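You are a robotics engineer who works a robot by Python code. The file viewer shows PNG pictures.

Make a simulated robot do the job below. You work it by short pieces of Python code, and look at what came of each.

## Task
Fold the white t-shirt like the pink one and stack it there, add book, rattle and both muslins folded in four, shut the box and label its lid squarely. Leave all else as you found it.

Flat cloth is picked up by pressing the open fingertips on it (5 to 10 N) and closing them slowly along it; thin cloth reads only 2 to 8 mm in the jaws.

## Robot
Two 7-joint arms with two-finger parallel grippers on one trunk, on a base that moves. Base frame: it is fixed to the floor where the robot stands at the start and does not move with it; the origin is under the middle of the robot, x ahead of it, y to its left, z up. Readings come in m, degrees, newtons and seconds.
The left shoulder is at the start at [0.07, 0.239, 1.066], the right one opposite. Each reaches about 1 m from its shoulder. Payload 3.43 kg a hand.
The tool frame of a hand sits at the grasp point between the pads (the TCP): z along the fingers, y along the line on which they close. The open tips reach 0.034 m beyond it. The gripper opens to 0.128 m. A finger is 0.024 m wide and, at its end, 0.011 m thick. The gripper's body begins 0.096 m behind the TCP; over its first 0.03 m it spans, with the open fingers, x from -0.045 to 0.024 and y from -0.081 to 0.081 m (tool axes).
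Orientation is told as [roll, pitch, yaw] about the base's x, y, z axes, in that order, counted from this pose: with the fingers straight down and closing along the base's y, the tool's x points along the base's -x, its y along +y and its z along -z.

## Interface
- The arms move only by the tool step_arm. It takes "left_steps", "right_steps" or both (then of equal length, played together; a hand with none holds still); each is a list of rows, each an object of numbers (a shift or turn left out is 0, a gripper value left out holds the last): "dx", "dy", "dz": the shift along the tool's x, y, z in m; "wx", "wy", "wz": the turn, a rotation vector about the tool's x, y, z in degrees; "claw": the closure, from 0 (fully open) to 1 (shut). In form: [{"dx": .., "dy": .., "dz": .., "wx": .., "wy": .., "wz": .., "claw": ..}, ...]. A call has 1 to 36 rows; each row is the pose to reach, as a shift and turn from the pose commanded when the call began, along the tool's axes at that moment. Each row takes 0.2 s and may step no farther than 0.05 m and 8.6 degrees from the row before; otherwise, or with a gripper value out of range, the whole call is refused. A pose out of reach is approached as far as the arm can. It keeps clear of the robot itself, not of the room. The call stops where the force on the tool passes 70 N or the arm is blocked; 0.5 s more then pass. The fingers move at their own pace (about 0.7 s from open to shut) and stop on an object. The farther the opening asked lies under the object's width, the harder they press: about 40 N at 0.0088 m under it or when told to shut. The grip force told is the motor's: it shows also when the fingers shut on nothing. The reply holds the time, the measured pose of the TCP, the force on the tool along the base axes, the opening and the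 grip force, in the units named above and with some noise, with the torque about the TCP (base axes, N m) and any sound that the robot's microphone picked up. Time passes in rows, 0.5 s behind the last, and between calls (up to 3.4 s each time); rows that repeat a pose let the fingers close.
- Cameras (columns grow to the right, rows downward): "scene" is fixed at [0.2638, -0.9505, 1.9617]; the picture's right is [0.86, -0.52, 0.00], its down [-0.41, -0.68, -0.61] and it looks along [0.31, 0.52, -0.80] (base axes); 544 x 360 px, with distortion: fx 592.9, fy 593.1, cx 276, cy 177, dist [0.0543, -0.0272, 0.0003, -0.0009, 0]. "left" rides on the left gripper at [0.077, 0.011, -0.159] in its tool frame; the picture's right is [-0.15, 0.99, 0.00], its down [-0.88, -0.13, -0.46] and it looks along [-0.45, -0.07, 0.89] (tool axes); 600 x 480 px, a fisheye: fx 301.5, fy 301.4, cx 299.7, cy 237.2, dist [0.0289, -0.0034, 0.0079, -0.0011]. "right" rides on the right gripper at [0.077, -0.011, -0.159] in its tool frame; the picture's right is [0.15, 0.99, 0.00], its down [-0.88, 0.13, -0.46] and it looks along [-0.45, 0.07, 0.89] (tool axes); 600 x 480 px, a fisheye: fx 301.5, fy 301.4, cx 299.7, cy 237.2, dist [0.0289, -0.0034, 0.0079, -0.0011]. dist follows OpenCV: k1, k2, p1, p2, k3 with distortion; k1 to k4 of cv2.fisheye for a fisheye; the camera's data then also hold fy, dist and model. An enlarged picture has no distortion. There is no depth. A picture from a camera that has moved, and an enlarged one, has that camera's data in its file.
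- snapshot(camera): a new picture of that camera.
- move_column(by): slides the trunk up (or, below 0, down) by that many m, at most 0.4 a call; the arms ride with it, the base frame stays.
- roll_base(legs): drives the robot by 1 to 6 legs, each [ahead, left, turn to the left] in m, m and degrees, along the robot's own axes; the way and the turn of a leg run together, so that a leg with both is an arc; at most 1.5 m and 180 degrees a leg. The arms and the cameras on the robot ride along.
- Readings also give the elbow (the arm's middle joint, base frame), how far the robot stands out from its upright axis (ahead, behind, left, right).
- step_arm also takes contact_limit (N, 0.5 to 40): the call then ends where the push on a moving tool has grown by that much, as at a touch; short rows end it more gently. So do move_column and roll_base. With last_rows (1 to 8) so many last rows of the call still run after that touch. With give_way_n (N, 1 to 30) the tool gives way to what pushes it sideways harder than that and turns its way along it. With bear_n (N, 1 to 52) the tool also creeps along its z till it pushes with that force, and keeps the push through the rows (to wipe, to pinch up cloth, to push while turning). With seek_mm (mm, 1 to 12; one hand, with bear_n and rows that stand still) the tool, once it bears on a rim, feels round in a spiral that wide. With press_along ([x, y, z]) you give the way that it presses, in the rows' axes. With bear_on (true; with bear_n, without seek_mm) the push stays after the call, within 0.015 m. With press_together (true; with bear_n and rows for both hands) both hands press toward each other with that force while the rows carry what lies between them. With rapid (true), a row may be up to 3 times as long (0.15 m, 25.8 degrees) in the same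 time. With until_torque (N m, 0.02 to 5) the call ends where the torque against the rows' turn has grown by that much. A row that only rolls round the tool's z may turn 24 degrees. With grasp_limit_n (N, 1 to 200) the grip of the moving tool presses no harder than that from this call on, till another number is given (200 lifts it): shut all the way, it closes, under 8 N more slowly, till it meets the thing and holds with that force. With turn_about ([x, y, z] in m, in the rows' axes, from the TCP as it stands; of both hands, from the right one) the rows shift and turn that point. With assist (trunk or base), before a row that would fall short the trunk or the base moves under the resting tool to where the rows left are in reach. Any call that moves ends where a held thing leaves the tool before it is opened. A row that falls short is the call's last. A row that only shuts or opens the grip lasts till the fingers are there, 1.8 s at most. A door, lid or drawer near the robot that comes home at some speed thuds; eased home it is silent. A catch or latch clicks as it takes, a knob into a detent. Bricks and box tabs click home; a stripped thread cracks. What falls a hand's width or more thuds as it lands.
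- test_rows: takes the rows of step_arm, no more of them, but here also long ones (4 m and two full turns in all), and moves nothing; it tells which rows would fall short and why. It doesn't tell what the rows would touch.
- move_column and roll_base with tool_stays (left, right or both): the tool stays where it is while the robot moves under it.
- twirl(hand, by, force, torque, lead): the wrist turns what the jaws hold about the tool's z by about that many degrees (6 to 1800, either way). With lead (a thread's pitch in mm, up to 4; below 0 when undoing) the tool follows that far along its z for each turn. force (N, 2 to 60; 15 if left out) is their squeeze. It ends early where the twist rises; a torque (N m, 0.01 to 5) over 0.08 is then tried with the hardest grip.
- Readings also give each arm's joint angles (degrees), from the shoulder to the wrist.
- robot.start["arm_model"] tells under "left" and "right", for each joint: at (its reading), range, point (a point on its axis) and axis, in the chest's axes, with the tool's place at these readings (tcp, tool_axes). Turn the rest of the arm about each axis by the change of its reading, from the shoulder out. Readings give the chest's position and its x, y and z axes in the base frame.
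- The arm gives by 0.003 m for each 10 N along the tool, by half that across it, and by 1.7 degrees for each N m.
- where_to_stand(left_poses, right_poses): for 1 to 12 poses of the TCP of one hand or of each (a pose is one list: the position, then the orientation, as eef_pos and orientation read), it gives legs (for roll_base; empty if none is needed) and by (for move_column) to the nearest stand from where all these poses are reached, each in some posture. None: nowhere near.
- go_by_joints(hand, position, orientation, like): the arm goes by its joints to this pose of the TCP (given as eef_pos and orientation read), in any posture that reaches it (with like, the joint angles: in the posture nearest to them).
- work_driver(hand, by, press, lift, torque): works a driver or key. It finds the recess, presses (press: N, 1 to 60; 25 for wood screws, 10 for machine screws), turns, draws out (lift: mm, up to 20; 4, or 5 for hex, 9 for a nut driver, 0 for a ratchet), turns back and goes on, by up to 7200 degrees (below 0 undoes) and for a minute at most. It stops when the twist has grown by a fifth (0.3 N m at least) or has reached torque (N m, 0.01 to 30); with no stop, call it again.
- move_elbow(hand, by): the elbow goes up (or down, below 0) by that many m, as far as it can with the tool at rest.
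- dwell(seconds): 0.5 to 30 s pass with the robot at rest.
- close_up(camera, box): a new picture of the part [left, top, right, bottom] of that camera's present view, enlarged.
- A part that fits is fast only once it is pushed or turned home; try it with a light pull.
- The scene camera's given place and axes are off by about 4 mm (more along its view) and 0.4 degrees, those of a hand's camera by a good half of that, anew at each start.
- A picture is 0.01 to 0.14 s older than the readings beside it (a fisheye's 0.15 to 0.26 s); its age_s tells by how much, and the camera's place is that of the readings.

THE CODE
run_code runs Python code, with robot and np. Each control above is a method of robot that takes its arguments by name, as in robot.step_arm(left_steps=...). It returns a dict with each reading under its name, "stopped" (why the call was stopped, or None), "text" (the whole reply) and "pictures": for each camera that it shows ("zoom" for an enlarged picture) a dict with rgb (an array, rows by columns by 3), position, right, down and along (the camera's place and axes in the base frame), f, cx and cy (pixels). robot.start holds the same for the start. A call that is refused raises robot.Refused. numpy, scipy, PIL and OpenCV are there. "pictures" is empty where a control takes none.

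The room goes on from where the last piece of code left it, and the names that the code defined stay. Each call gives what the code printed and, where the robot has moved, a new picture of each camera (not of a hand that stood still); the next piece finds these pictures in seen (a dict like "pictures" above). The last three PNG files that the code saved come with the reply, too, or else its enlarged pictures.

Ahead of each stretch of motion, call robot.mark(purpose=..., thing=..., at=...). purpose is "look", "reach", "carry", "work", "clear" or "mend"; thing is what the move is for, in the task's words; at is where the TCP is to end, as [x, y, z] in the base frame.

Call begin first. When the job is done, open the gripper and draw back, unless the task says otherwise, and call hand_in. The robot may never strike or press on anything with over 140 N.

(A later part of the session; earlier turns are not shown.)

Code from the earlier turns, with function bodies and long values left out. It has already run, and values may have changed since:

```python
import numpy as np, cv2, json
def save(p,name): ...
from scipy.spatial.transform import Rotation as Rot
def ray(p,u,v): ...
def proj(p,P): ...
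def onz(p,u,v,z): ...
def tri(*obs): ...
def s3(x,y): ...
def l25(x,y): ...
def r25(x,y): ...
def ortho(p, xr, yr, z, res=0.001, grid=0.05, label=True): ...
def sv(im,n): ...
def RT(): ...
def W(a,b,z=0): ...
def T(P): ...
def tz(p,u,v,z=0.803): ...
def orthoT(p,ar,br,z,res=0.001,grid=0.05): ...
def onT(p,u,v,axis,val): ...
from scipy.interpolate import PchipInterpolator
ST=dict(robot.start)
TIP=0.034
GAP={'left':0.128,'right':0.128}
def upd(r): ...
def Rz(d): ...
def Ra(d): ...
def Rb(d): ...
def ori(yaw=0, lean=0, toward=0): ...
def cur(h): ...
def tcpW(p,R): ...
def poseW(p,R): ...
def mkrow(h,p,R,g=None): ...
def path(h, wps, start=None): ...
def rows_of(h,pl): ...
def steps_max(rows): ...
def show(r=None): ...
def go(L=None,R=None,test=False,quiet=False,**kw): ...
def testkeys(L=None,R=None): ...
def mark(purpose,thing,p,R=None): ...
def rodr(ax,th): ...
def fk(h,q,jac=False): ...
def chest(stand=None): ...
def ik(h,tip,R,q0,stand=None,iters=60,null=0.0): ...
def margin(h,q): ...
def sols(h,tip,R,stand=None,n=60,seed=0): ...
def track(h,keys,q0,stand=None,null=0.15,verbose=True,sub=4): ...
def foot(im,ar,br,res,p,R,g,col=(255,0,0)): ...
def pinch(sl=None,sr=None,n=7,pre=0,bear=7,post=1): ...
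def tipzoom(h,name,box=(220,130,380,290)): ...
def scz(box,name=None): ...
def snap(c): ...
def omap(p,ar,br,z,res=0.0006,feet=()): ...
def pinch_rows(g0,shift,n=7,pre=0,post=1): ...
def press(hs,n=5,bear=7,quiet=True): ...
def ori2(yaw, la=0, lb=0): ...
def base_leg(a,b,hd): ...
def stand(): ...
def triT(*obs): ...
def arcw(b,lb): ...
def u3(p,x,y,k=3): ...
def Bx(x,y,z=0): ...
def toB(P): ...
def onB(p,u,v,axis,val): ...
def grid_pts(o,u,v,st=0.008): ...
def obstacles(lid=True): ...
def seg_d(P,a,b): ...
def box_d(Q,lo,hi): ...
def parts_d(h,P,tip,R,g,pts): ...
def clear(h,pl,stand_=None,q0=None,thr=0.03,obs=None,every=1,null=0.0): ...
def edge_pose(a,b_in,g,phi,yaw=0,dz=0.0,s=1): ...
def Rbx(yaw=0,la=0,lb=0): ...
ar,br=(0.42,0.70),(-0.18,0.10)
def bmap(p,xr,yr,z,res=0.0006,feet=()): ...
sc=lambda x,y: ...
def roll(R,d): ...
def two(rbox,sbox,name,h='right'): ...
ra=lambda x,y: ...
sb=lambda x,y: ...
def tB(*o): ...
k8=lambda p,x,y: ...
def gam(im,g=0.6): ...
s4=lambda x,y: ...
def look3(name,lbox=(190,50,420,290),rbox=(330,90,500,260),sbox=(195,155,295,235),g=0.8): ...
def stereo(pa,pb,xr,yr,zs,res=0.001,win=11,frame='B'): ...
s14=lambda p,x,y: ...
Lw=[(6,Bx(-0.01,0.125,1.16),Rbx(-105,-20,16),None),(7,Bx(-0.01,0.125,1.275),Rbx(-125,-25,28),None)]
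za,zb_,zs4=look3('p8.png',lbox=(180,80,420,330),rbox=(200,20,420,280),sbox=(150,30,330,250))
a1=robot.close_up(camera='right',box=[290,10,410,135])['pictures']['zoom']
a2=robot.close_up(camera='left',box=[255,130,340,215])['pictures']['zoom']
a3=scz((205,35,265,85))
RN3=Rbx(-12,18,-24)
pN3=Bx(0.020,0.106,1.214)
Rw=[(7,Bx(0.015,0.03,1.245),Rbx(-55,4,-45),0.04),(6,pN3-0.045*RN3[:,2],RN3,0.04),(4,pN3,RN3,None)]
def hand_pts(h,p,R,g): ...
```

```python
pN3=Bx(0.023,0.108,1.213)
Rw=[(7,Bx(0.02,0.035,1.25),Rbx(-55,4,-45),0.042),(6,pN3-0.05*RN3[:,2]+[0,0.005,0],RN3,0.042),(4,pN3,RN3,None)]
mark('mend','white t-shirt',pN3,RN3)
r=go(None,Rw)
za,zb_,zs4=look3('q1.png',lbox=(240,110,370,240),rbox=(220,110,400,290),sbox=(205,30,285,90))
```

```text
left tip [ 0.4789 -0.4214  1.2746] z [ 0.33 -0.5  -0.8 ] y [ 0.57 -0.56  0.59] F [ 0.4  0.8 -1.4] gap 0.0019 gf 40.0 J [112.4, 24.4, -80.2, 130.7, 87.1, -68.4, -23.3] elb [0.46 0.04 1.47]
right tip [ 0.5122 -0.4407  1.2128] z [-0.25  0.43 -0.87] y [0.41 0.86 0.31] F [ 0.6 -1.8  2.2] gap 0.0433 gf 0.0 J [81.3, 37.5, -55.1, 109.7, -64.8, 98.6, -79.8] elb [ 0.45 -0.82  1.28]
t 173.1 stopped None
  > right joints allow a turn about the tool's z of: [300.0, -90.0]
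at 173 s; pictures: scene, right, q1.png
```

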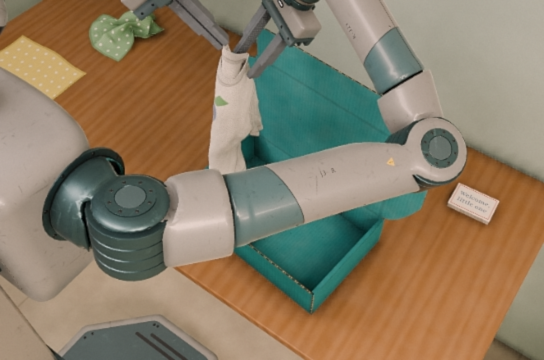

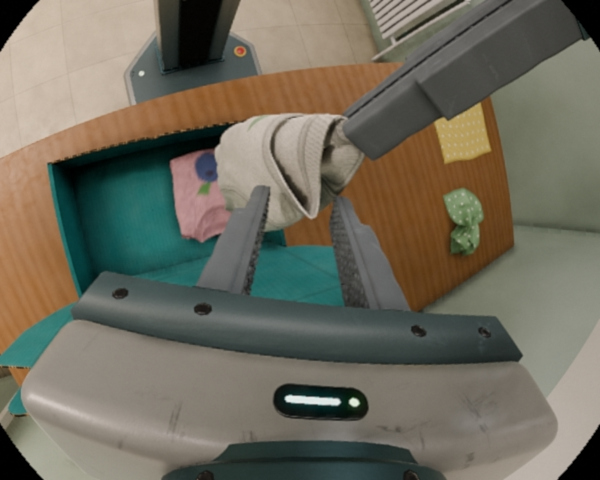

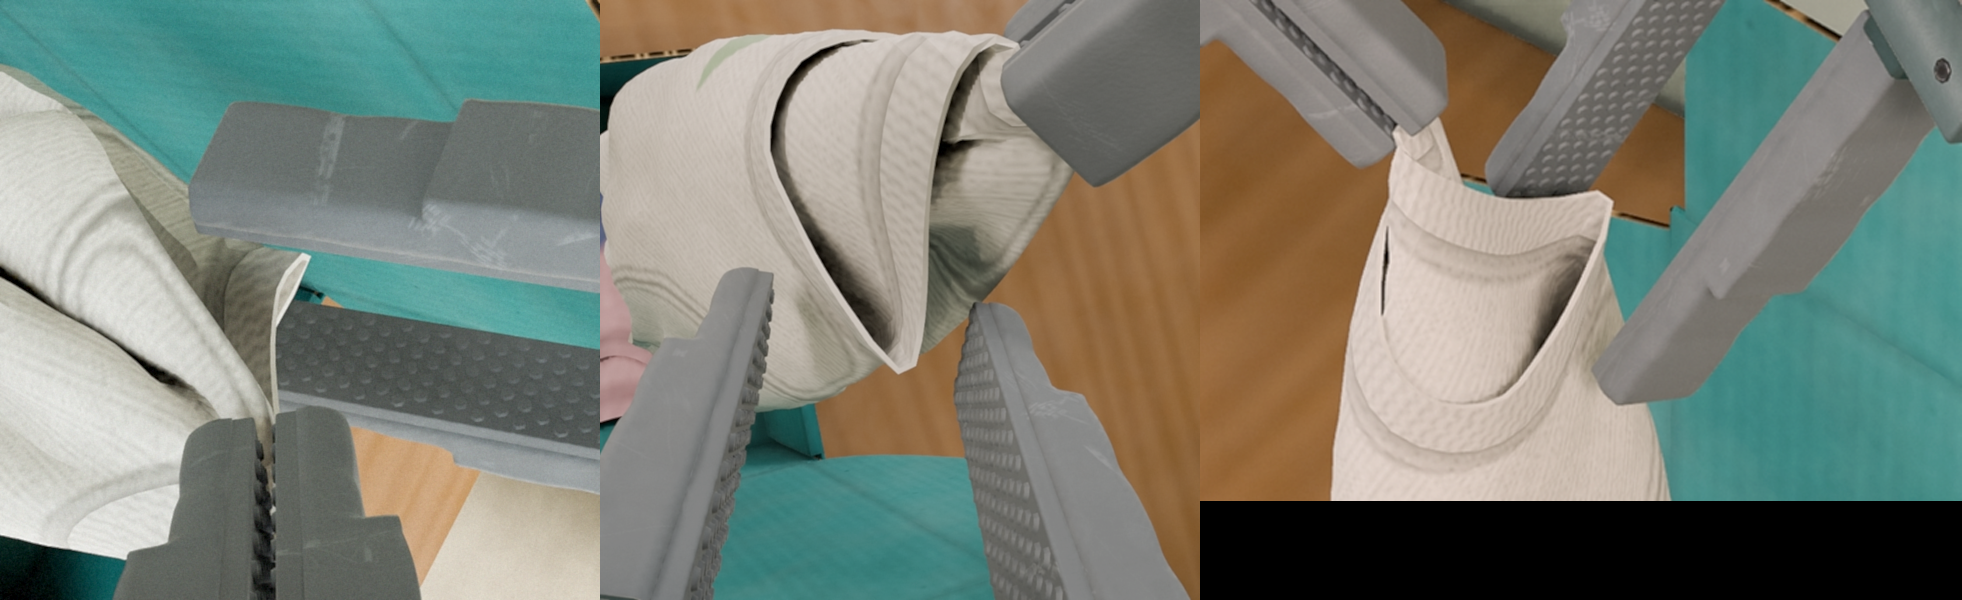

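```python
p0,R0c=cur('right')
r=go(None,[(2,p0+0.003*R0c[:,1],None,0.02),(1,None,None,0.0),(1,None,None,None)],quiet=True); print(ST['right_finger_gap'],ST['right_gripper_force'])
Lw=[(6,Bx(-0.01,0.128,1.275),Rbx(-108,-25,24),None),(7,Bx(-0.01,0.130,1.27),Rbx(-90,-25,18),None)]
Rw=[(6,Bx(0.018,0.075,1.24),Rbx(-50,-3,-24),None),(7,Bx(-0.01,0.052,1.27),Rbx(-90,-25,-18),None)]
go(Lw,Rw,test=True); clear('right',path('right',Rw),thr=0.05)
if ST['right_finger_gap']>0.0012: r=go(Lw,Rw)
z=scz((150,10,330,230)); sv(cv2.resize(z['rgb'],None,fx=2,fy=2,interpolation=cv2.INTER_CUBIC),'q2.png')
```

```text
0.0026 9.4
{'left_steps': (13, (np.float64(0.001), np.float64(2.97))), 'right_steps': (13, (np.float64(0.0091), np.float64(5.84)))}
every row is in reach
right ikerr 0.0 margin(deg,joint,row) (2, 4, 13) qend [ 99.  48. -58. 142. -82.  95.   7.] elb [ 0.4  -0.88  1.38] | {}
left tip [ 0.4817 -0.4165  1.2704] z [ 0.37 -0.34 -0.86] y [ 0.9  -0.08  0.42] F [-0.4  0.5 -0.6] gap 0.0019 gf 40.0 J [117.0, 19.0, -82.8, 127.1, 91.3, -75.4, 13.8] elb [0.46 0.01 1.51]
right tip [ 0.4743 -0.494   1.2698] z [ 0.43  0.28 -0.86] y [ 0.9  -0.09  0.42] F [-0.  -1.3 -1.1] gap 0.0026 gf 9.4 J [99.5, 47.6, -57.2, 142.0, -82.2, 95.6, 8.1] elb [ 0.4  -0.88  1.38]
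t 186.7 stopped None
  > left joints allow a turn about the tool's z of: [180.0, -160.0]
  > right joints allow a turn about the tool's z of: [160.0, -180.0]
at 187 s; pictures: scene, right, left, q2.png
```

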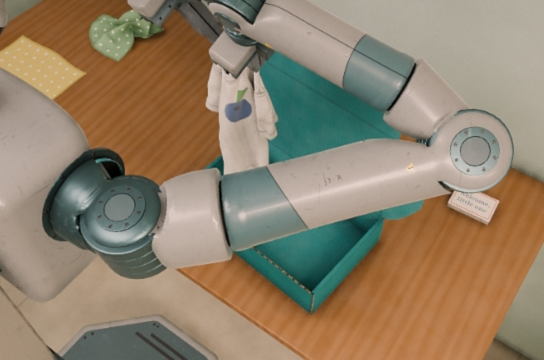

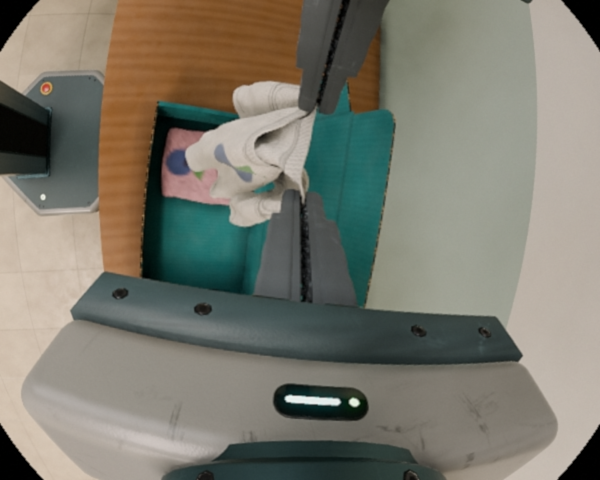

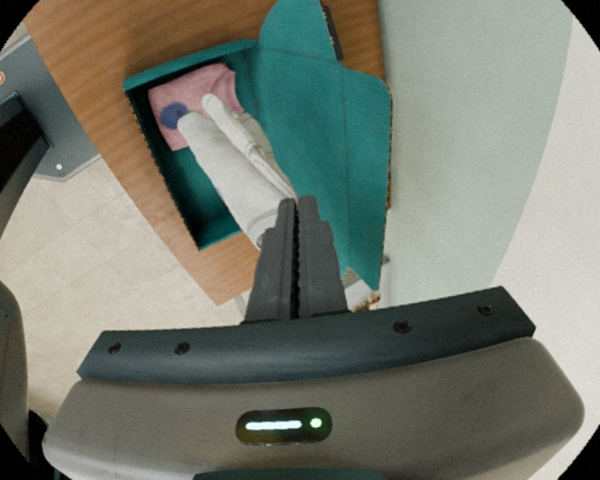

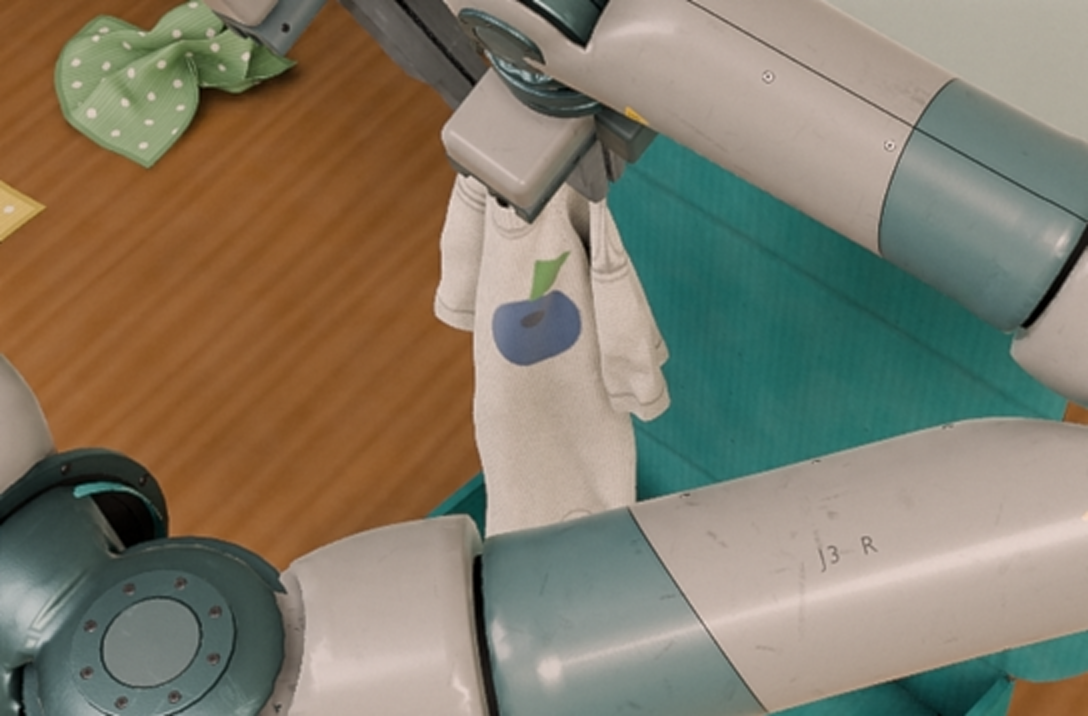

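```python
stN=(-0.05,0.0,0.0,ST['chest position'][2]); a0,b0=stand()[0]; sh=np.array([stN[0]-a0,stN[1]-b0,0])
sL=(cur('left')[0]+sh,cur('left')[1],0.002); sR=(cur('right')[0]+sh,cur('right')[1],0.002); print(sL[0],sR[0])
def lay(b,lb):
    return [(8,(0.69,b,1.20),ori2(-90,-18,lb),None),(4,(0.70,b,1.135),ori2(-90,-16,lb),None),(6,(0.60,b,1.01),ori2(-90,-14,lb),None),(6,(0.46,b,0.90),ori2(-90,-18,lb),None),(7,(0.312,b,0.822),ori2(-90,-30,lb),None)]
bc=-0.052
clear('left',path('left',lay(bc+0.039,17),start=sL),stand_=stN,thr=0.06); clear('right',path('right',lay(bc-0.039,-17),start=sR),stand_=stN,thr=0.06);
```

```text
[ 0.40869814 -0.07153497  1.27035439] [ 0.40129524 -0.14896046  1.26976466]
left ikerr 0.0001 margin(deg,joint,row) (9, 4, 31) qend [  58.   19. -119.  135.    8.  -91.   32.] elb [0.36 0.35 1.08] | {}
right ikerr 0.0697 margin(deg,joint,row) (0, 5, 29) qend [  16.   42.  -72.  143. -164.   83.  -14.] elb [ 0.12 -0.5   0.99] | {}
at 187 s; pictures: none, as the robot has not moved
```

```python
def lay(b,lb,le=-16):
    return [(8,(0.68,b,1.20),ori2(-90,-20,lb),None),(4,(0.69,b,1.135),ori2(-90,-20,lb),None),(6,(0.595,b,1.01),ori2(-90,-14,lb),None),(6,(0.46,b,0.90),ori2(-90,-12,lb),None),(7,(0.315,b,0.820),ori2(-90,le,lb),None)]
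for stN in ((-0.05,0.0,0.0,1.314),(-0.08,-0.03,0.0,1.314)):
    sh=np.array([stN[0]-a0,stN[1]-b0,0]); sL=(cur('left')[0]+sh,cur('left')[1],0.002); sR=(cur('right')[0]+sh,cur('right')[1],0.002)
    clear('left',path('left',lay(bc+0.039,17),start=sL),stand_=stN,thr=0.06); clear('right',path('right',lay(bc-0.039,-17),start=sR),stand_=stN,thr=0.06)
```

```text
left ikerr 0.0001 margin(deg,joint,row) (12, 4, 31) qend [  63.   22. -113.  132.   27.  -77.   29.] elb [0.38 0.37 1.12] | {}
right ikerr 0.0 margin(deg,joint,row) (5, 4, 31) qend [  41.   43.  -89.  139. -154.   78.    2.] elb [ 0.24 -0.51  1.07] | {}
left ikerr 0.0001 margin(deg,joint,row) (13, 4, 31) qend [  64.   28. -110.  131.   29.  -73.   22.] elb [0.33 0.39 1.13] | {}
right ikerr 0.0001 margin(deg,joint,row) (10, 4, 31) qend [  45.   38.  -89.  134. -151.   78.    2.] elb [ 0.24 -0.51  1.06] | {}
at 187 s; pictures: none, as the robot has not moved
```

```python
mark('mend','white t-shirt',(0.315,-0.013,0.82))
r=upd(robot.roll_base(legs=[base_leg(-0.08,-0.03,0.0)])); print(stand())
Lw=lay(bc+0.039,17); Rw=lay(bc-0.039,-17)
go(Lw,Rw,test=True); clear('right',path('right',Rw),thr=0.06)
```

```text
(array([-0.081, -0.03 ]), 0.0, 1.3138)
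{'left_steps': (31, (np.float64(0.0626), np.float64(1.0))), 'right_steps': (31, (np.float64(0.0644), np.float64(1.0)))}
every row is in reach
right ikerr 0.0001 margin(deg,joint,row) (10, 4, 31) qend [  45.   38.  -89.  134. -151.   78.    2.] elb [ 0.24 -0.51  1.06] | {}
at 190 s; pictures: scene, right, left
```

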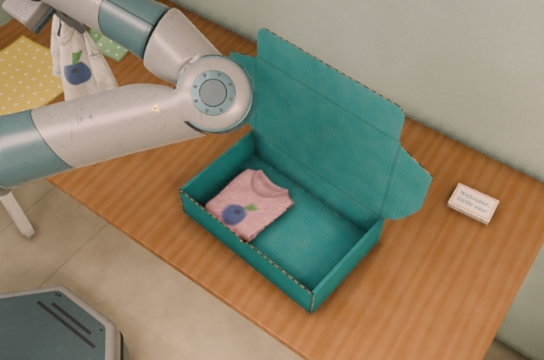

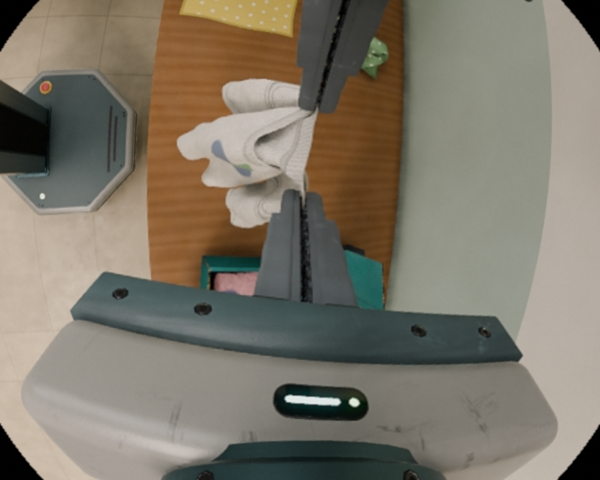

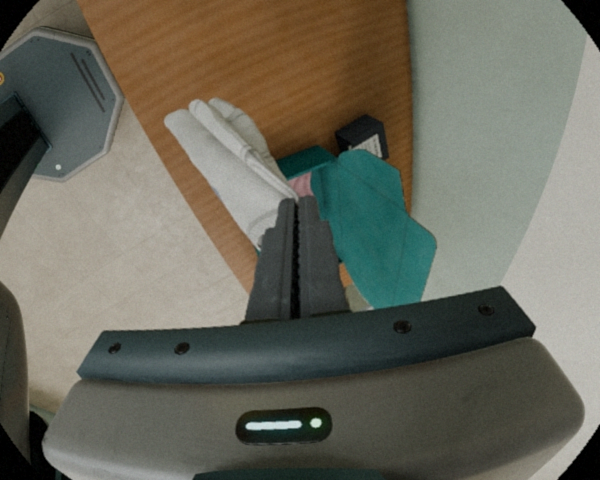

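```python
def lay(b,lb,le=-16):
    return [(12,(0.715,b,1.185),ori2(-90,-24,lb),None),(4,(0.68,b,1.125),ori2(-90,-22,lb),None),(6,(0.575,b,1.01),ori2(-90,-14,lb),None),(6,(0.45,b,0.90),ori2(-90,-12,lb),None),(7,(0.312,b,0.820),ori2(-90,le,lb),None)]
Lw=lay(bc+0.040,17); Rw=lay(bc-0.040,-17)
go(Lw,Rw,test=True); clear('right',path('right',Rw),thr=0.06)
r=go(Lw,Rw)
ar,br=(0.25,0.75),(-0.3,0.2)
z=scz((40,60,220,200))
sv(np.hstack([omap(snap('left'),ar,br,0.81,0.0008),omap(snap('right'),ar,br,0.81,0.0008),omap(z,ar,br,0.81,0.0008)]),'q3.png')
```

```text
{'left_steps': (35, (np.float64(0.0551), np.float64(1.33))), 'right_steps': (35, (np.float64(0.0563), np.float64(1.33)))}
every row is in reach
right ikerr 0.0001 margin(deg,joint,row) (9, 4, 35) qend [  45.   39.  -89.  135. -151.   79.    2.] elb [ 0.24 -0.51  1.06] | {}
Traceback (most recent call last):
  File "code87", line 6, in <module>
    r=go(Lw,Rw)
  File "code9", line 66, in go
    r=upd(robot.step_arm(**a,**kw))
          ~~~~~~~~~~~~~~^^^^^^^^^^
Refused: row 1 steps farther than a row can; nothing moved
at 193 s; pictures: scene
```

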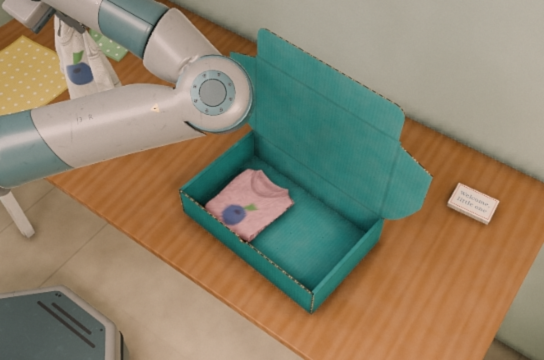

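```python
from scipy.interpolate import CubicHermiteSpline
def path(h,wps,start=None):
    p0,R0_=cur(h) if start is None else start[:2]; g0=GAP[h] if start is None else start[2]
    t=[0];P=[p0];Rs=[R0_];G=[g0]
    for n,p,R,g in wps:
        t.append(t[-1]+n);P.append(P[-1] if p is None else np.array(p,float));Rs.append(Rs[-1] if R is None else R);G.append(G[-1] if g is None else g)
    P=np.array(P); ts=np.arange(1,t[-1]+1)
    D=PchipInterpolator(t,P).derivative()(t) if len(t)>2 else np.zeros((2,3))
    D[0]=0.7*(P[1]-P[0])/(t[1]-t[0]); D[-1]=0.5*(P[-1]-P[-2])/(t[-1]-t[-2])
    Pi=CubicHermiteSpline(t,P,D)(ts); out=[]
    for k,p in zip(ts,Pi):
        i=int(np.searchsorted(t,k)); s=(k-t[i-1])/(t[i]-t[i-1])
        R=Rot.from_rotvec(Rot.from_matrix(Rs[i]@Rs[i-1].T).as_rotvec()*s).as_matrix()@Rs[i-1]
        out.append((p,R,G[i-1]+(G[i]-G[i-1])*s))
    return out
r=go(Lw,Rw)
ar,br=(0.25,0.75),(-0.3,0.2)
z=scz((40,60,220,200))
sv(np.hstack([omap(snap('left'),ar,br,0.81,0.0008),omap(snap('right'),ar,br,0.81,0.0008),omap(z,ar,br,0.81,0.0008)]),'q3.png')
```

```text
left tip [ 0.3119 -0.0126  0.8201] z [ 0.26 -0.29 -0.92] y [ 0.96 -0.    0.28] F [-0.2  0.5 -0.6] gap 0.0019 gf 39.7 J [62.9, 28.4, -110.0, 132.4, 28.6, -74.1, 22.3] elb [0.33 0.39 1.13]
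right tip [ 0.3121 -0.0922  0.8201] z [ 0.26  0.29 -0.92] y [ 0.96 -0.    0.27] F [ 0.  -1.4  0.3] gap 0.0026 gf 9.4 J [45.0, 38.2, -89.2, 134.9, -151.3, 79.3, 2.9] elb [ 0.24 -0.51  1.06]
t 201.0 stopped None
  > left joints allow a turn about the tool's z of: [230.0, -240.0]
  > right joints allow a turn about the tool's z of: [220.0, -230.0]
at 201 s; pictures: scene, right, left, q3.png
```

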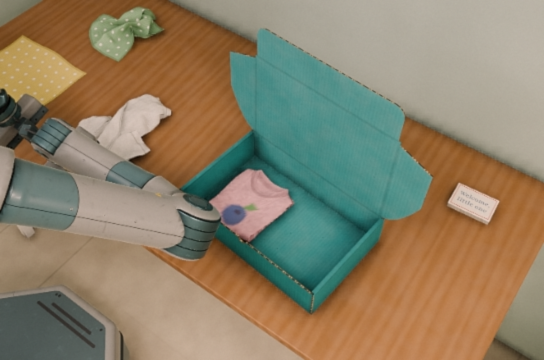

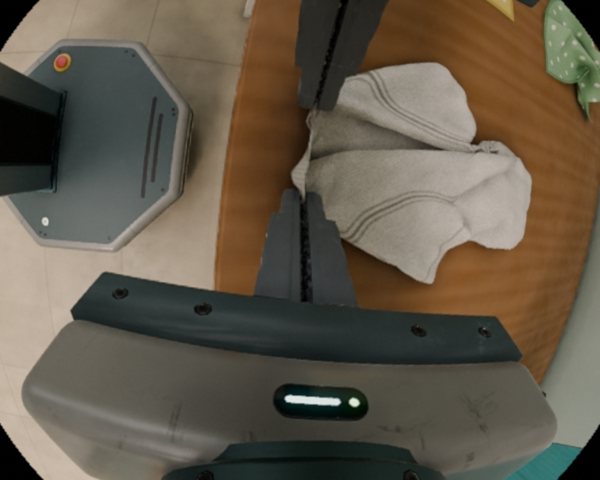

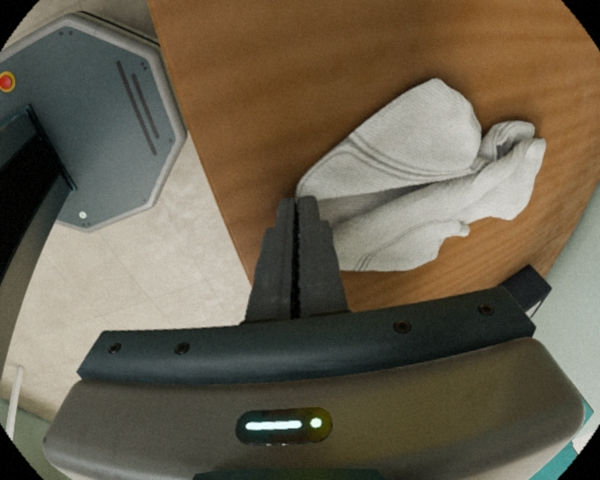

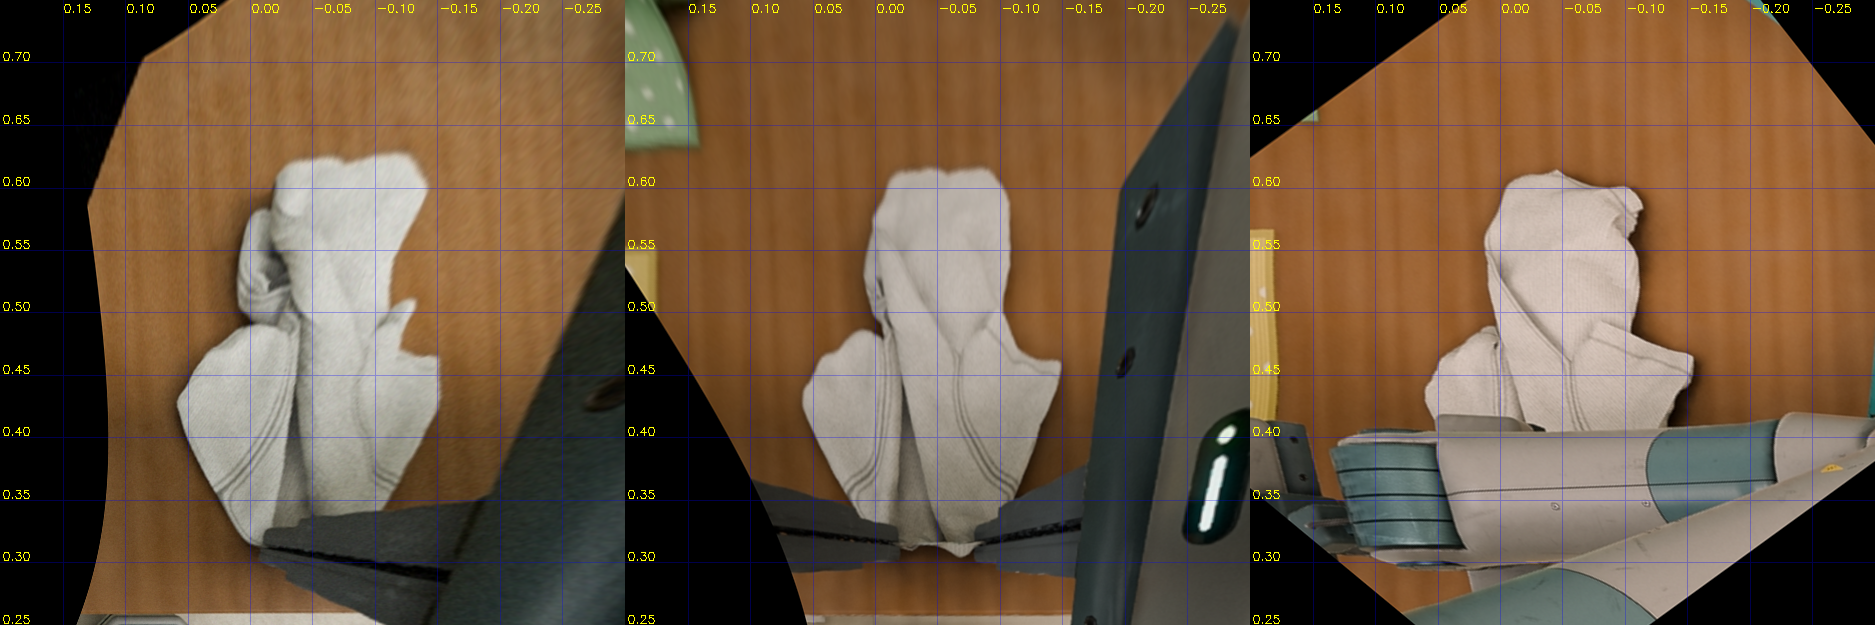

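```python
RA=ori(-152,4,118); RBr=ori(-20,4,-110)
Lw=[(3,(0.309,-0.010,0.824),None,0.02),(4,(0.315,0.005,0.862),ori2(-105,-10,15),0.03),(7,(0.385,0.032,0.85),RA,0.03)]
Rw=[(3,(0.309,-0.095,0.824),None,0.02),(4,(0.315,-0.105,0.862),ori2(-72,-10,-15),0.03),(7,(0.392,-0.122,0.85),RBr,0.03)]
go(Lw,Rw,test=True)
mark('mend','white t-shirt',(0.385,0.032,0.803),RA)
```

```text
{'left_steps': (14, (np.float64(0.0143), np.float64(6.8))), 'right_steps': (14, (np.float64(0.0154), np.float64(7.48)))}
every row is in reach
at 201 s; pictures: scene
```

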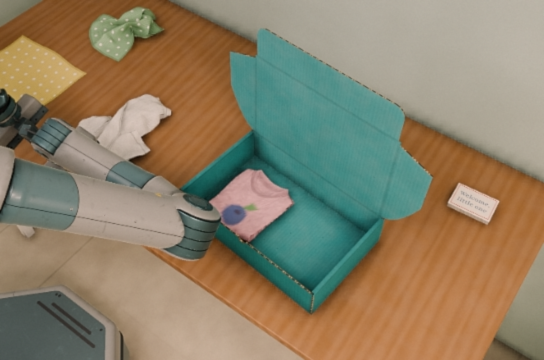

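```python
def pair_clear(Lp,Rp,thr=0.05):
    best=(9,)
    for i,(a,b) in enumerate(zip(Lp,Rp)):
        for k,d in parts_d('right',hand_pts('left',*a),*b,None).items():
            if d.min()<best[0]: best=(round(float(d.min()),3),k,i+1)
    print('hand-hand',best)
pair_clear(path('left',Lw),path('right',Rw))
r=go(Lw,Rw)
ar,br=(0.27,0.65),(-0.2,0.12)
ft=[((0.385,0.032,0.8),RA,0.03),((0.392,-0.122,0.8),RBr,0.03)]
sv(np.hstack([omap(snap('left'),ar,br,0.808,0.0005,ft),omap(snap('right'),ar,br,0.808,0.0005,ft)]),'q4.png')
```

```text
hand-hand (0.014, 'body', 14)
left tip [0.3855 0.0319 0.8496] z [ 0.03 -0.07 -1.  ] y [ 0.47 -0.88  0.07] F [-1.1 -0.3  0.1] gap 0.0311 gf 0.1 J [89.2, 21.5, -122.8, 117.3, 69.7, -58.0, -50.3] elb [0.39 0.34 1.29]
right tip [ 0.3923 -0.1224  0.8499] z [ 0.02  0.07 -1.  ] y [0.34 0.94 0.07] F [-1.  -0.6  0. ] gap 0.0307 gf 0.0 J [71.7, 32.3, -100.0, 118.0, -114.8, 76.3, -70.9] elb [ 0.35 -0.47  1.19]
t 204.3 stopped None
  > left joints allow a turn about the tool's z of: [130.0, -260.0]
  > right joints allow a turn about the tool's z of: [270.0, -120.0]
at 204 s; pictures: scene, right, left, q4.png
```

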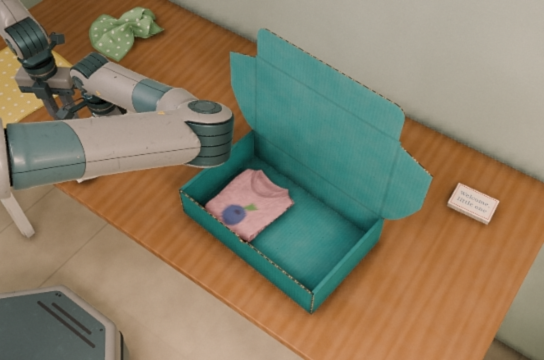

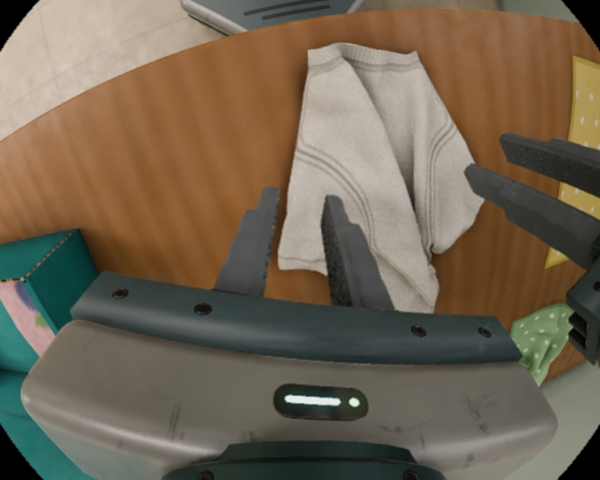

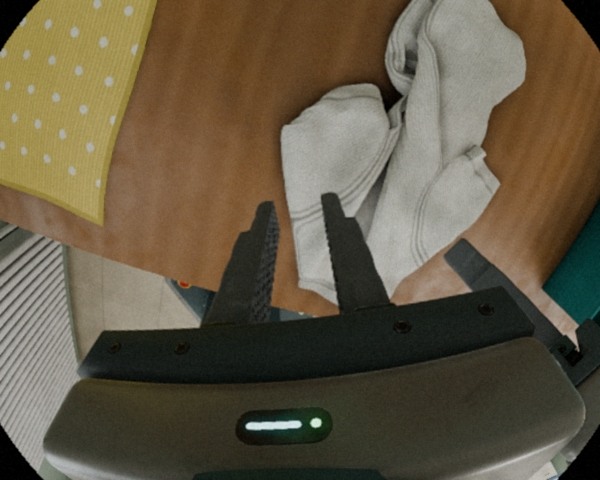

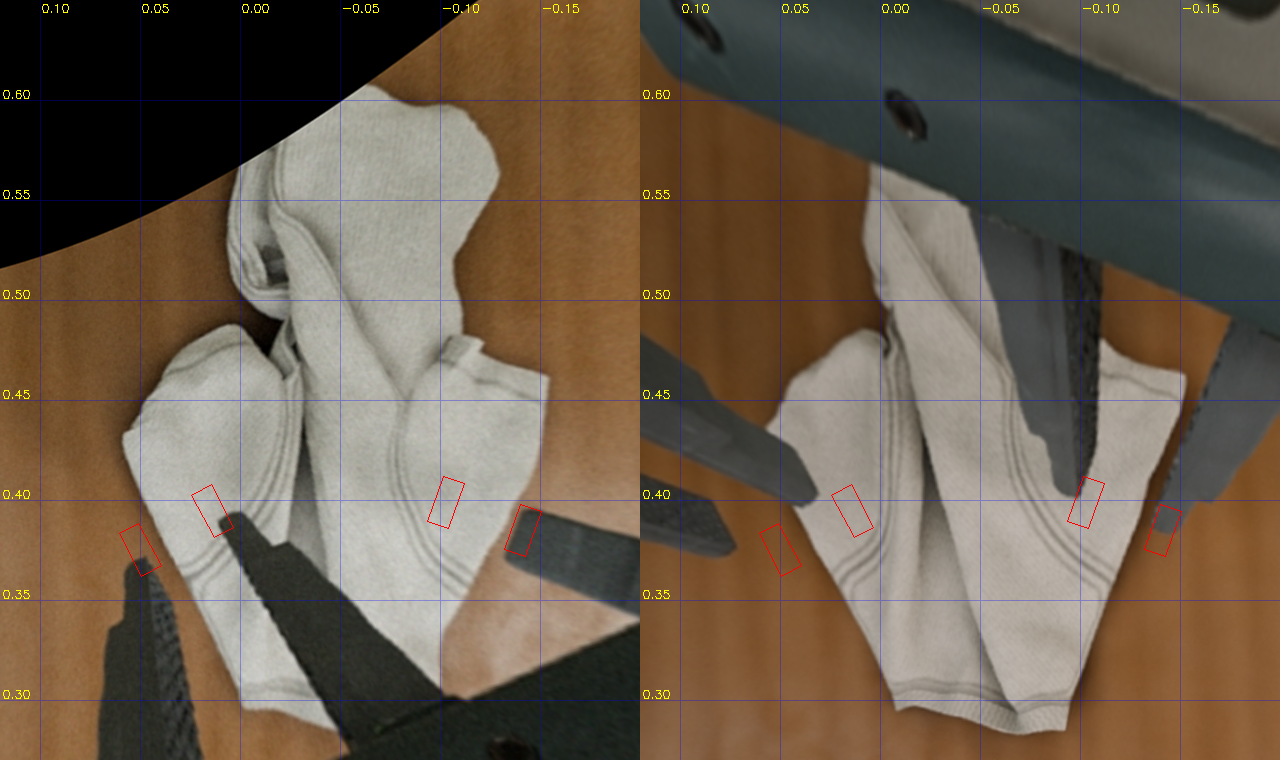

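```python
RA=ori(-154.5,4,115.5); pA=np.array([0.4135,0.0285,0.806])
Lw=[(5,pA,RA,0.03)]; Rw=[(3,(0.395,-0.132,0.86),None,None),(2,None,None,None)]
pair_clear(path('left',Lw),path('right',Rw))
r=go(Lw,Rw,quiet=True); r=press(['left'],n=5,quiet=False)
def pinch_rows(g0,shift,pre=0,post=1,step=0.0065):
    gs=[]; n=max(1,int(round((g0-0.013)/step)))
    gs=list(np.linspace(g0,0.013,n+1)[1:])+[0.0]
    rows=[{'dx':0.0} for _ in range(pre)]
    for g in gs: rows.append({'dy':round(float(shift*min(g0-g,g0-0.005)/2),5),'claw':round(float(1-g/0.128),5)})
    return rows+[{'dy':rows[-1]['dy']} for _ in range(post)]
def pinch(sl=None,sr=None,pre=0,bear=7,post=1):
    a={}
    if sl is not None: a['left_steps']=pinch_rows(GAP['left'],sl,pre,post); GAP['left']=0
    if sr is not None: a['right_steps']=pinch_rows(GAP['right'],sr,pre,post); GAP['right']=0
    n=max(len(v) for v in a.values())
    for v in a.values():
        while len(v)<n: v.append({'dy':v[-1]['dy']})
    r=upd(robot.step_arm(**a,bear_n=bear)); show(r); return r
r=pinch(0.5,None)
zl=tipzoom('left','q5.png')
```

```text
hand-hand (0.015, 'body', 1)
left tip [0.4142 0.0284 0.8032] z [ 0.03 -0.06 -1.  ] y [ 0.43 -0.9   0.07] F [-1.2  1.3  8.8] gap 0.03 gf 0.3 J [85.7, 19.0, -125.0, 108.3, 69.7, -54.3, -57.1] elb [0.4  0.32 1.26]
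right tip [ 0.3948 -0.1316  0.8599] z [ 0.02  0.07 -1.  ] y [0.34 0.94 0.08] F [-0.3 -0.1  0. ] gap 0.0307 gf 0.1 J [72.7, 33.7, -99.4, 118.8, -113.7, 76.6, -71.7] elb [ 0.34 -0.48  1.2 ]
t 207.3 stopped None
  > left joints allow a turn about the tool's z of: [120.0, -280.0]
left tip [0.417  0.0231 0.8028] z [ 0.03 -0.06 -1.  ] y [ 0.43 -0.9   0.07] F [-1.4  1.7  5.4] gap 0.0052 gf 7.4 J [85.6, 18.5, -124.7, 107.6, 69.8, -54.2, -57.3] elb [0.4  0.32 1.26]
right tip [ 0.3948 -0.1315  0.8601] z [ 0.03  0.07 -1.  ] y [0.34 0.94 0.08] F [-0.5 -0.6 -0.3] gap 0.0307 gf 0.1 J [72.7, 33.7, -99.4, 118.9, -113.7, 76.6, -71.7] elb [ 0.34 -0.48  1.2 ]
t 208.7 stopped None
  > left joints allow a turn about the tool's z of: [120.0, -280.0]
at 209 s; pictures: scene, right, left, q5.png
```

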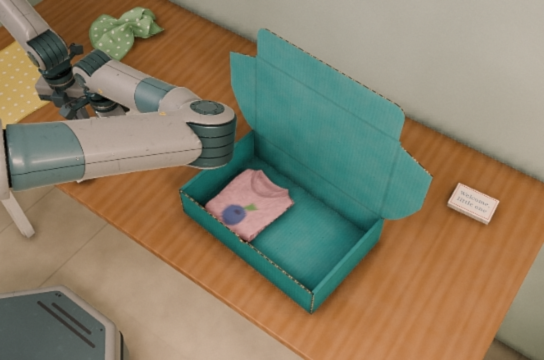

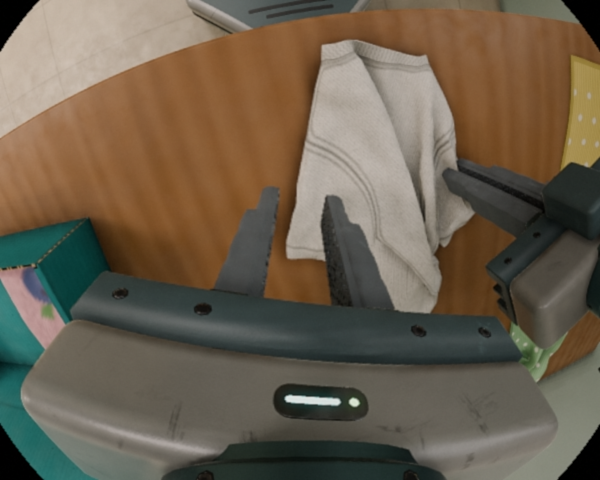

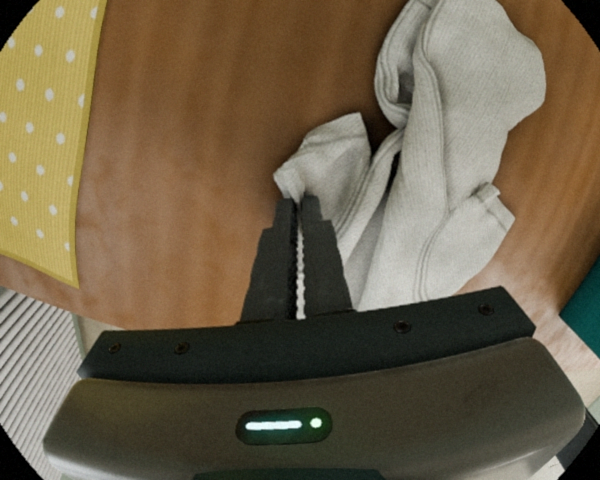

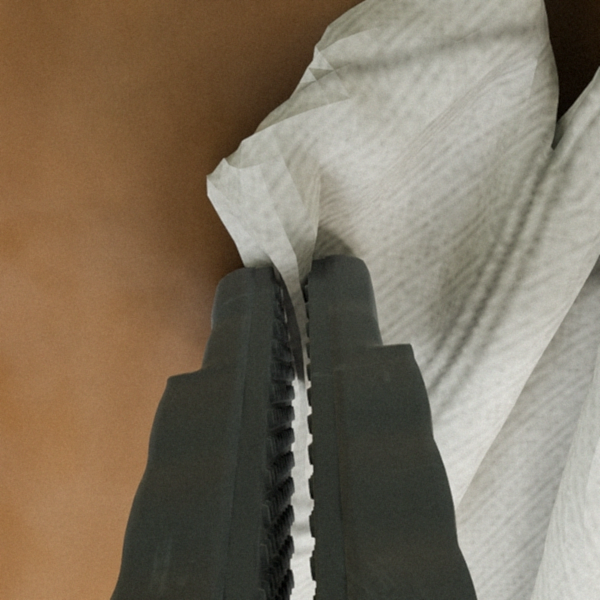

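```python
pB=np.array([0.4366,-0.1247,0.806])
Lw=[(3,(0.410,0.040,0.825),ori(-148,6,115),None),(6,(0.372,0.090,0.83),ori(-122,10,100),None)]
Rw=[(3,None,None,None),(6,pB+[0,0,0.03],RBr,0.03)]
pair_clear(path('left',Lw),path('right',Rw))
r=go(Lw,Rw)
ar,br=(0.27,0.65),(-0.2,0.15)
ft=[(pB,RBr,0.03)]
sv(np.hstack([omap(snap('left'),ar,br,0.808,0.0005,ft),omap(snap('right'),ar,br,0.808,0.0005,ft)]),'q6.png')
```

```text
hand-hand (0.021, 'body', 1)
left tip [0.3713 0.0905 0.8277] z [ 0.03 -0.17 -0.99] y [ 0.85 -0.52  0.12] F [-0.9  0.  -0.3] gap 0.0048 gf 6.5 J [82.7, 35.6, -120.2, 121.7, 61.9, -55.3, -27.2] elb [0.35 0.44 1.25]
right tip [ 0.4362 -0.125   0.8359] z [ 0.02  0.06 -1.  ] y [0.34 0.94 0.06] F [-0.7 -1.   0.1] gap 0.0307 gf 0.0 J [71.8, 30.8, -99.4, 109.3, -112.4, 74.5, -77.9] elb [ 0.35 -0.46  1.19]
t 211.5 stopped None
  > left joints allow a turn about the tool's z of: [160.0, -240.0]
  > right joints allow a turn about the tool's z of: [280.0, -100.0]
at 212 s; pictures: scene, right, left, q6.png
```

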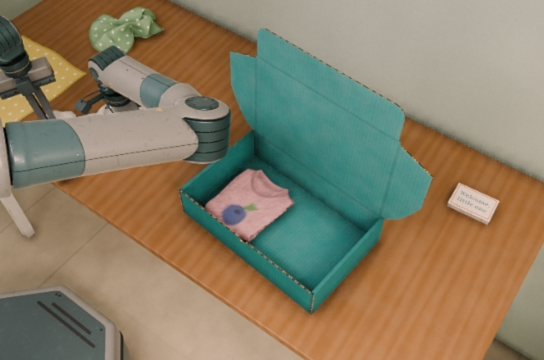

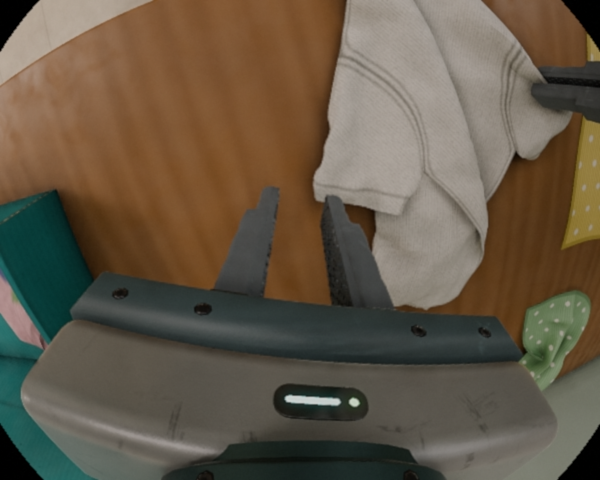

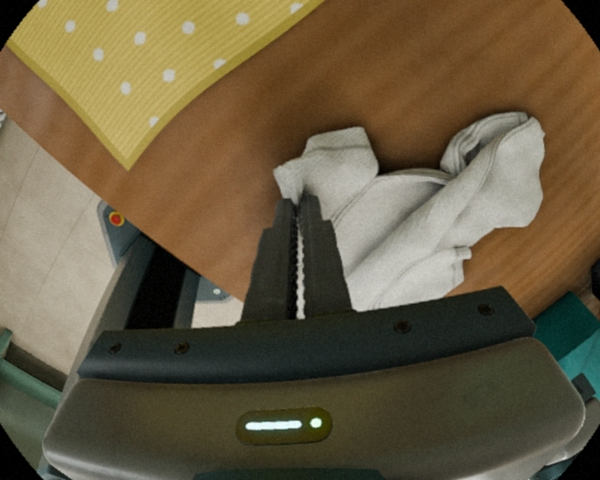

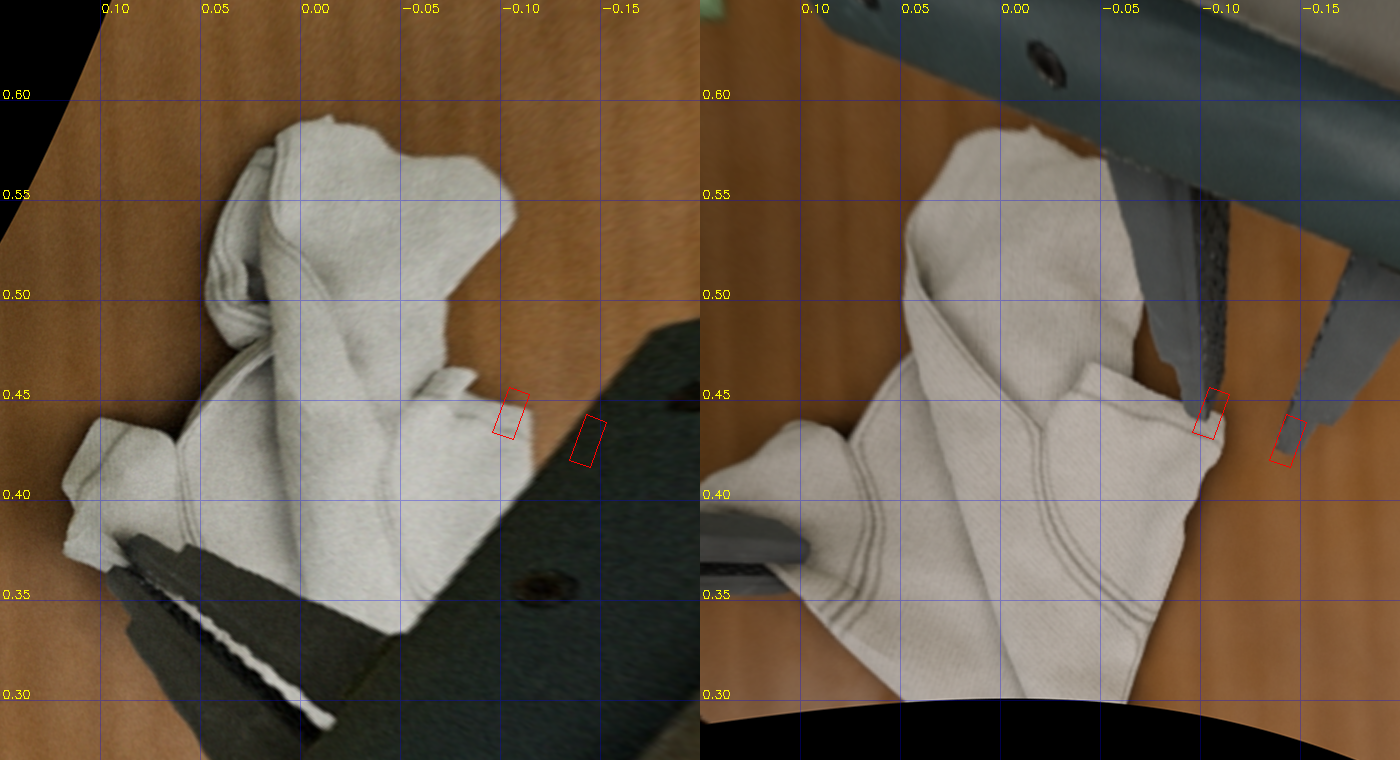

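```python
RBr=ori(-22,4,-112); pB=np.array([0.4045,-0.0895,0.806])
Rw=[(4,pB+[0.002,-0.002,0.022],RBr,0.03),(3,pB,RBr,None)]
pair_clear([cur('left')+(0.005,)]*7,path('right',Rw))
r=go(None,Rw,quiet=True); r=press(['right'],n=5,quiet=False)
r=pinch(None,1)
zl=tipzoom('right','q7.png')
```

```text
hand-hand (0.059, 'body', 5)
left tip [0.3712 0.0905 0.8276] z [ 0.03 -0.17 -0.99] y [ 0.85 -0.52  0.12] F [-0.7 -0.  -0.3] gap 0.0048 gf 6.8 J [82.6, 35.5, -120.2, 121.5, 61.9, -55.3, -27.3] elb [0.35 0.44 1.25]
right tip [ 0.4045 -0.0893  0.8019] z [ 0.03  0.06 -1.  ] y [0.37 0.93 0.06] F [-2.2 -2.1  6.7] gap 0.0307 gf 0.5 J [68.1, 26.3, -101.5, 109.6, -117.8, 74.1, -69.4] elb [ 0.35 -0.43  1.16]
t 214.8 stopped None
  > right joints allow a turn about the tool's z of: [280.0, -120.0]
left tip [0.371  0.0904 0.8279] z [ 0.03 -0.17 -0.99] y [ 0.85 -0.52  0.12] F [-0.9  0.2 -0.3] gap 0.0048 gf 6.1 J [82.7, 35.5, -120.2, 121.6, 61.9, -55.3, -27.2] elb [0.35 0.44 1.25]
right tip [ 0.4098 -0.0779  0.8021] z [ 0.03  0.06 -1.  ] y [0.38 0.92 0.07] F [-1.2 -2.   7.1] gap 0.0044 gf 4.4 J [68.1, 24.8, -101.1, 108.1, -117.5, 74.2, -69.3] elb [ 0.36 -0.42  1.16]
t 216.3 stopped None
  > right joints allow a turn about the tool's z of: [280.0, -120.0]
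at 216 s; pictures: scene, right, q7.png
```

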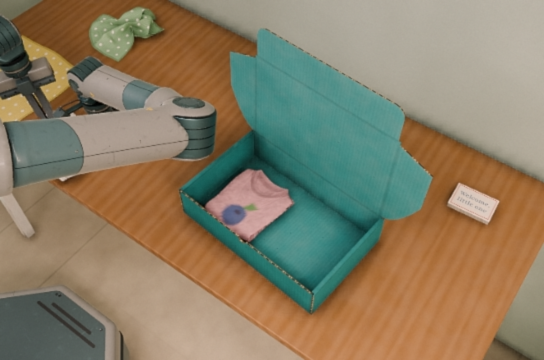

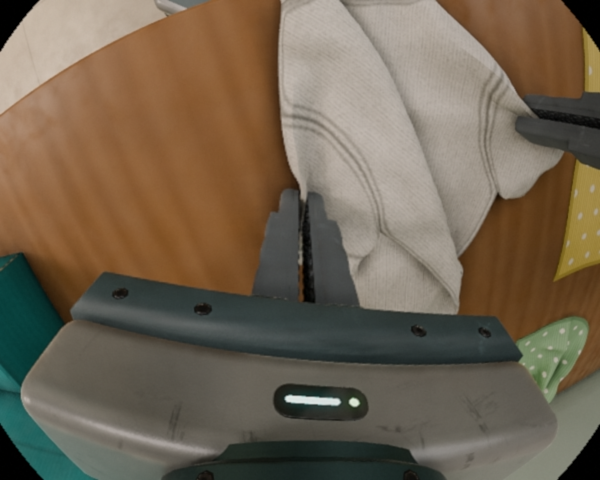

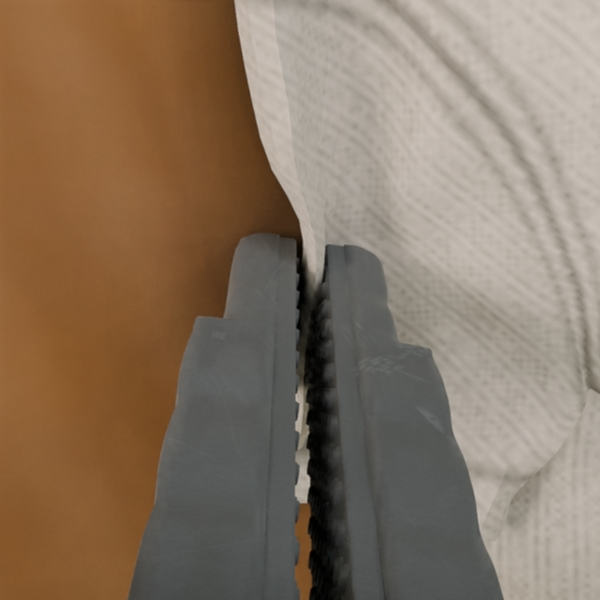

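```python
Lw=[(9,(0.380,0.093,0.825),ori(-115,8,90),None)]
Rw=[(3,(0.410,-0.105,0.828),ori(-33,6,-100),None),(6,(0.388,-0.210,0.825),ori(-65,8,-90),None)]
r=go(Lw,Rw)
ar,br=(0.24,0.70),(-0.28,0.18)
z=scz((40,60,220,200))
sv(np.hstack([omap(snap('left'),ar,br,0.81,0.0007),omap(snap('right'),ar,br,0.81,0.0007),omap(z,ar,br,0.81,0.0007)]),'q8.png')
```

```text
left tip [0.3805 0.0923 0.8249] z [ 0.   -0.14 -0.99] y [ 0.91 -0.42  0.06] F [-0.8 -0.3  0.1] gap 0.0048 gf 6.3 J [82.9, 34.4, -119.8, 118.6, 66.0, -56.0, -23.5] elb [0.35 0.43 1.25]
right tip [ 0.3872 -0.2105  0.8217] z [ 0.    0.14 -0.99] y [0.91 0.42 0.06] F [ 0.  -0.4 -0.3] gap 0.0026 gf 40.4 J [62.7, 46.6, -92.9, 118.3, -115.7, 71.5, -40.8] elb [ 0.27 -0.56  1.17]
t 218.6 stopped None
  > left joints allow a turn about the tool's z of: [160.0, -210.0]
  > right joints allow a turn about the tool's z of: [240.0, -140.0]
at 219 s; pictures: scene, right, left, q8.png
```

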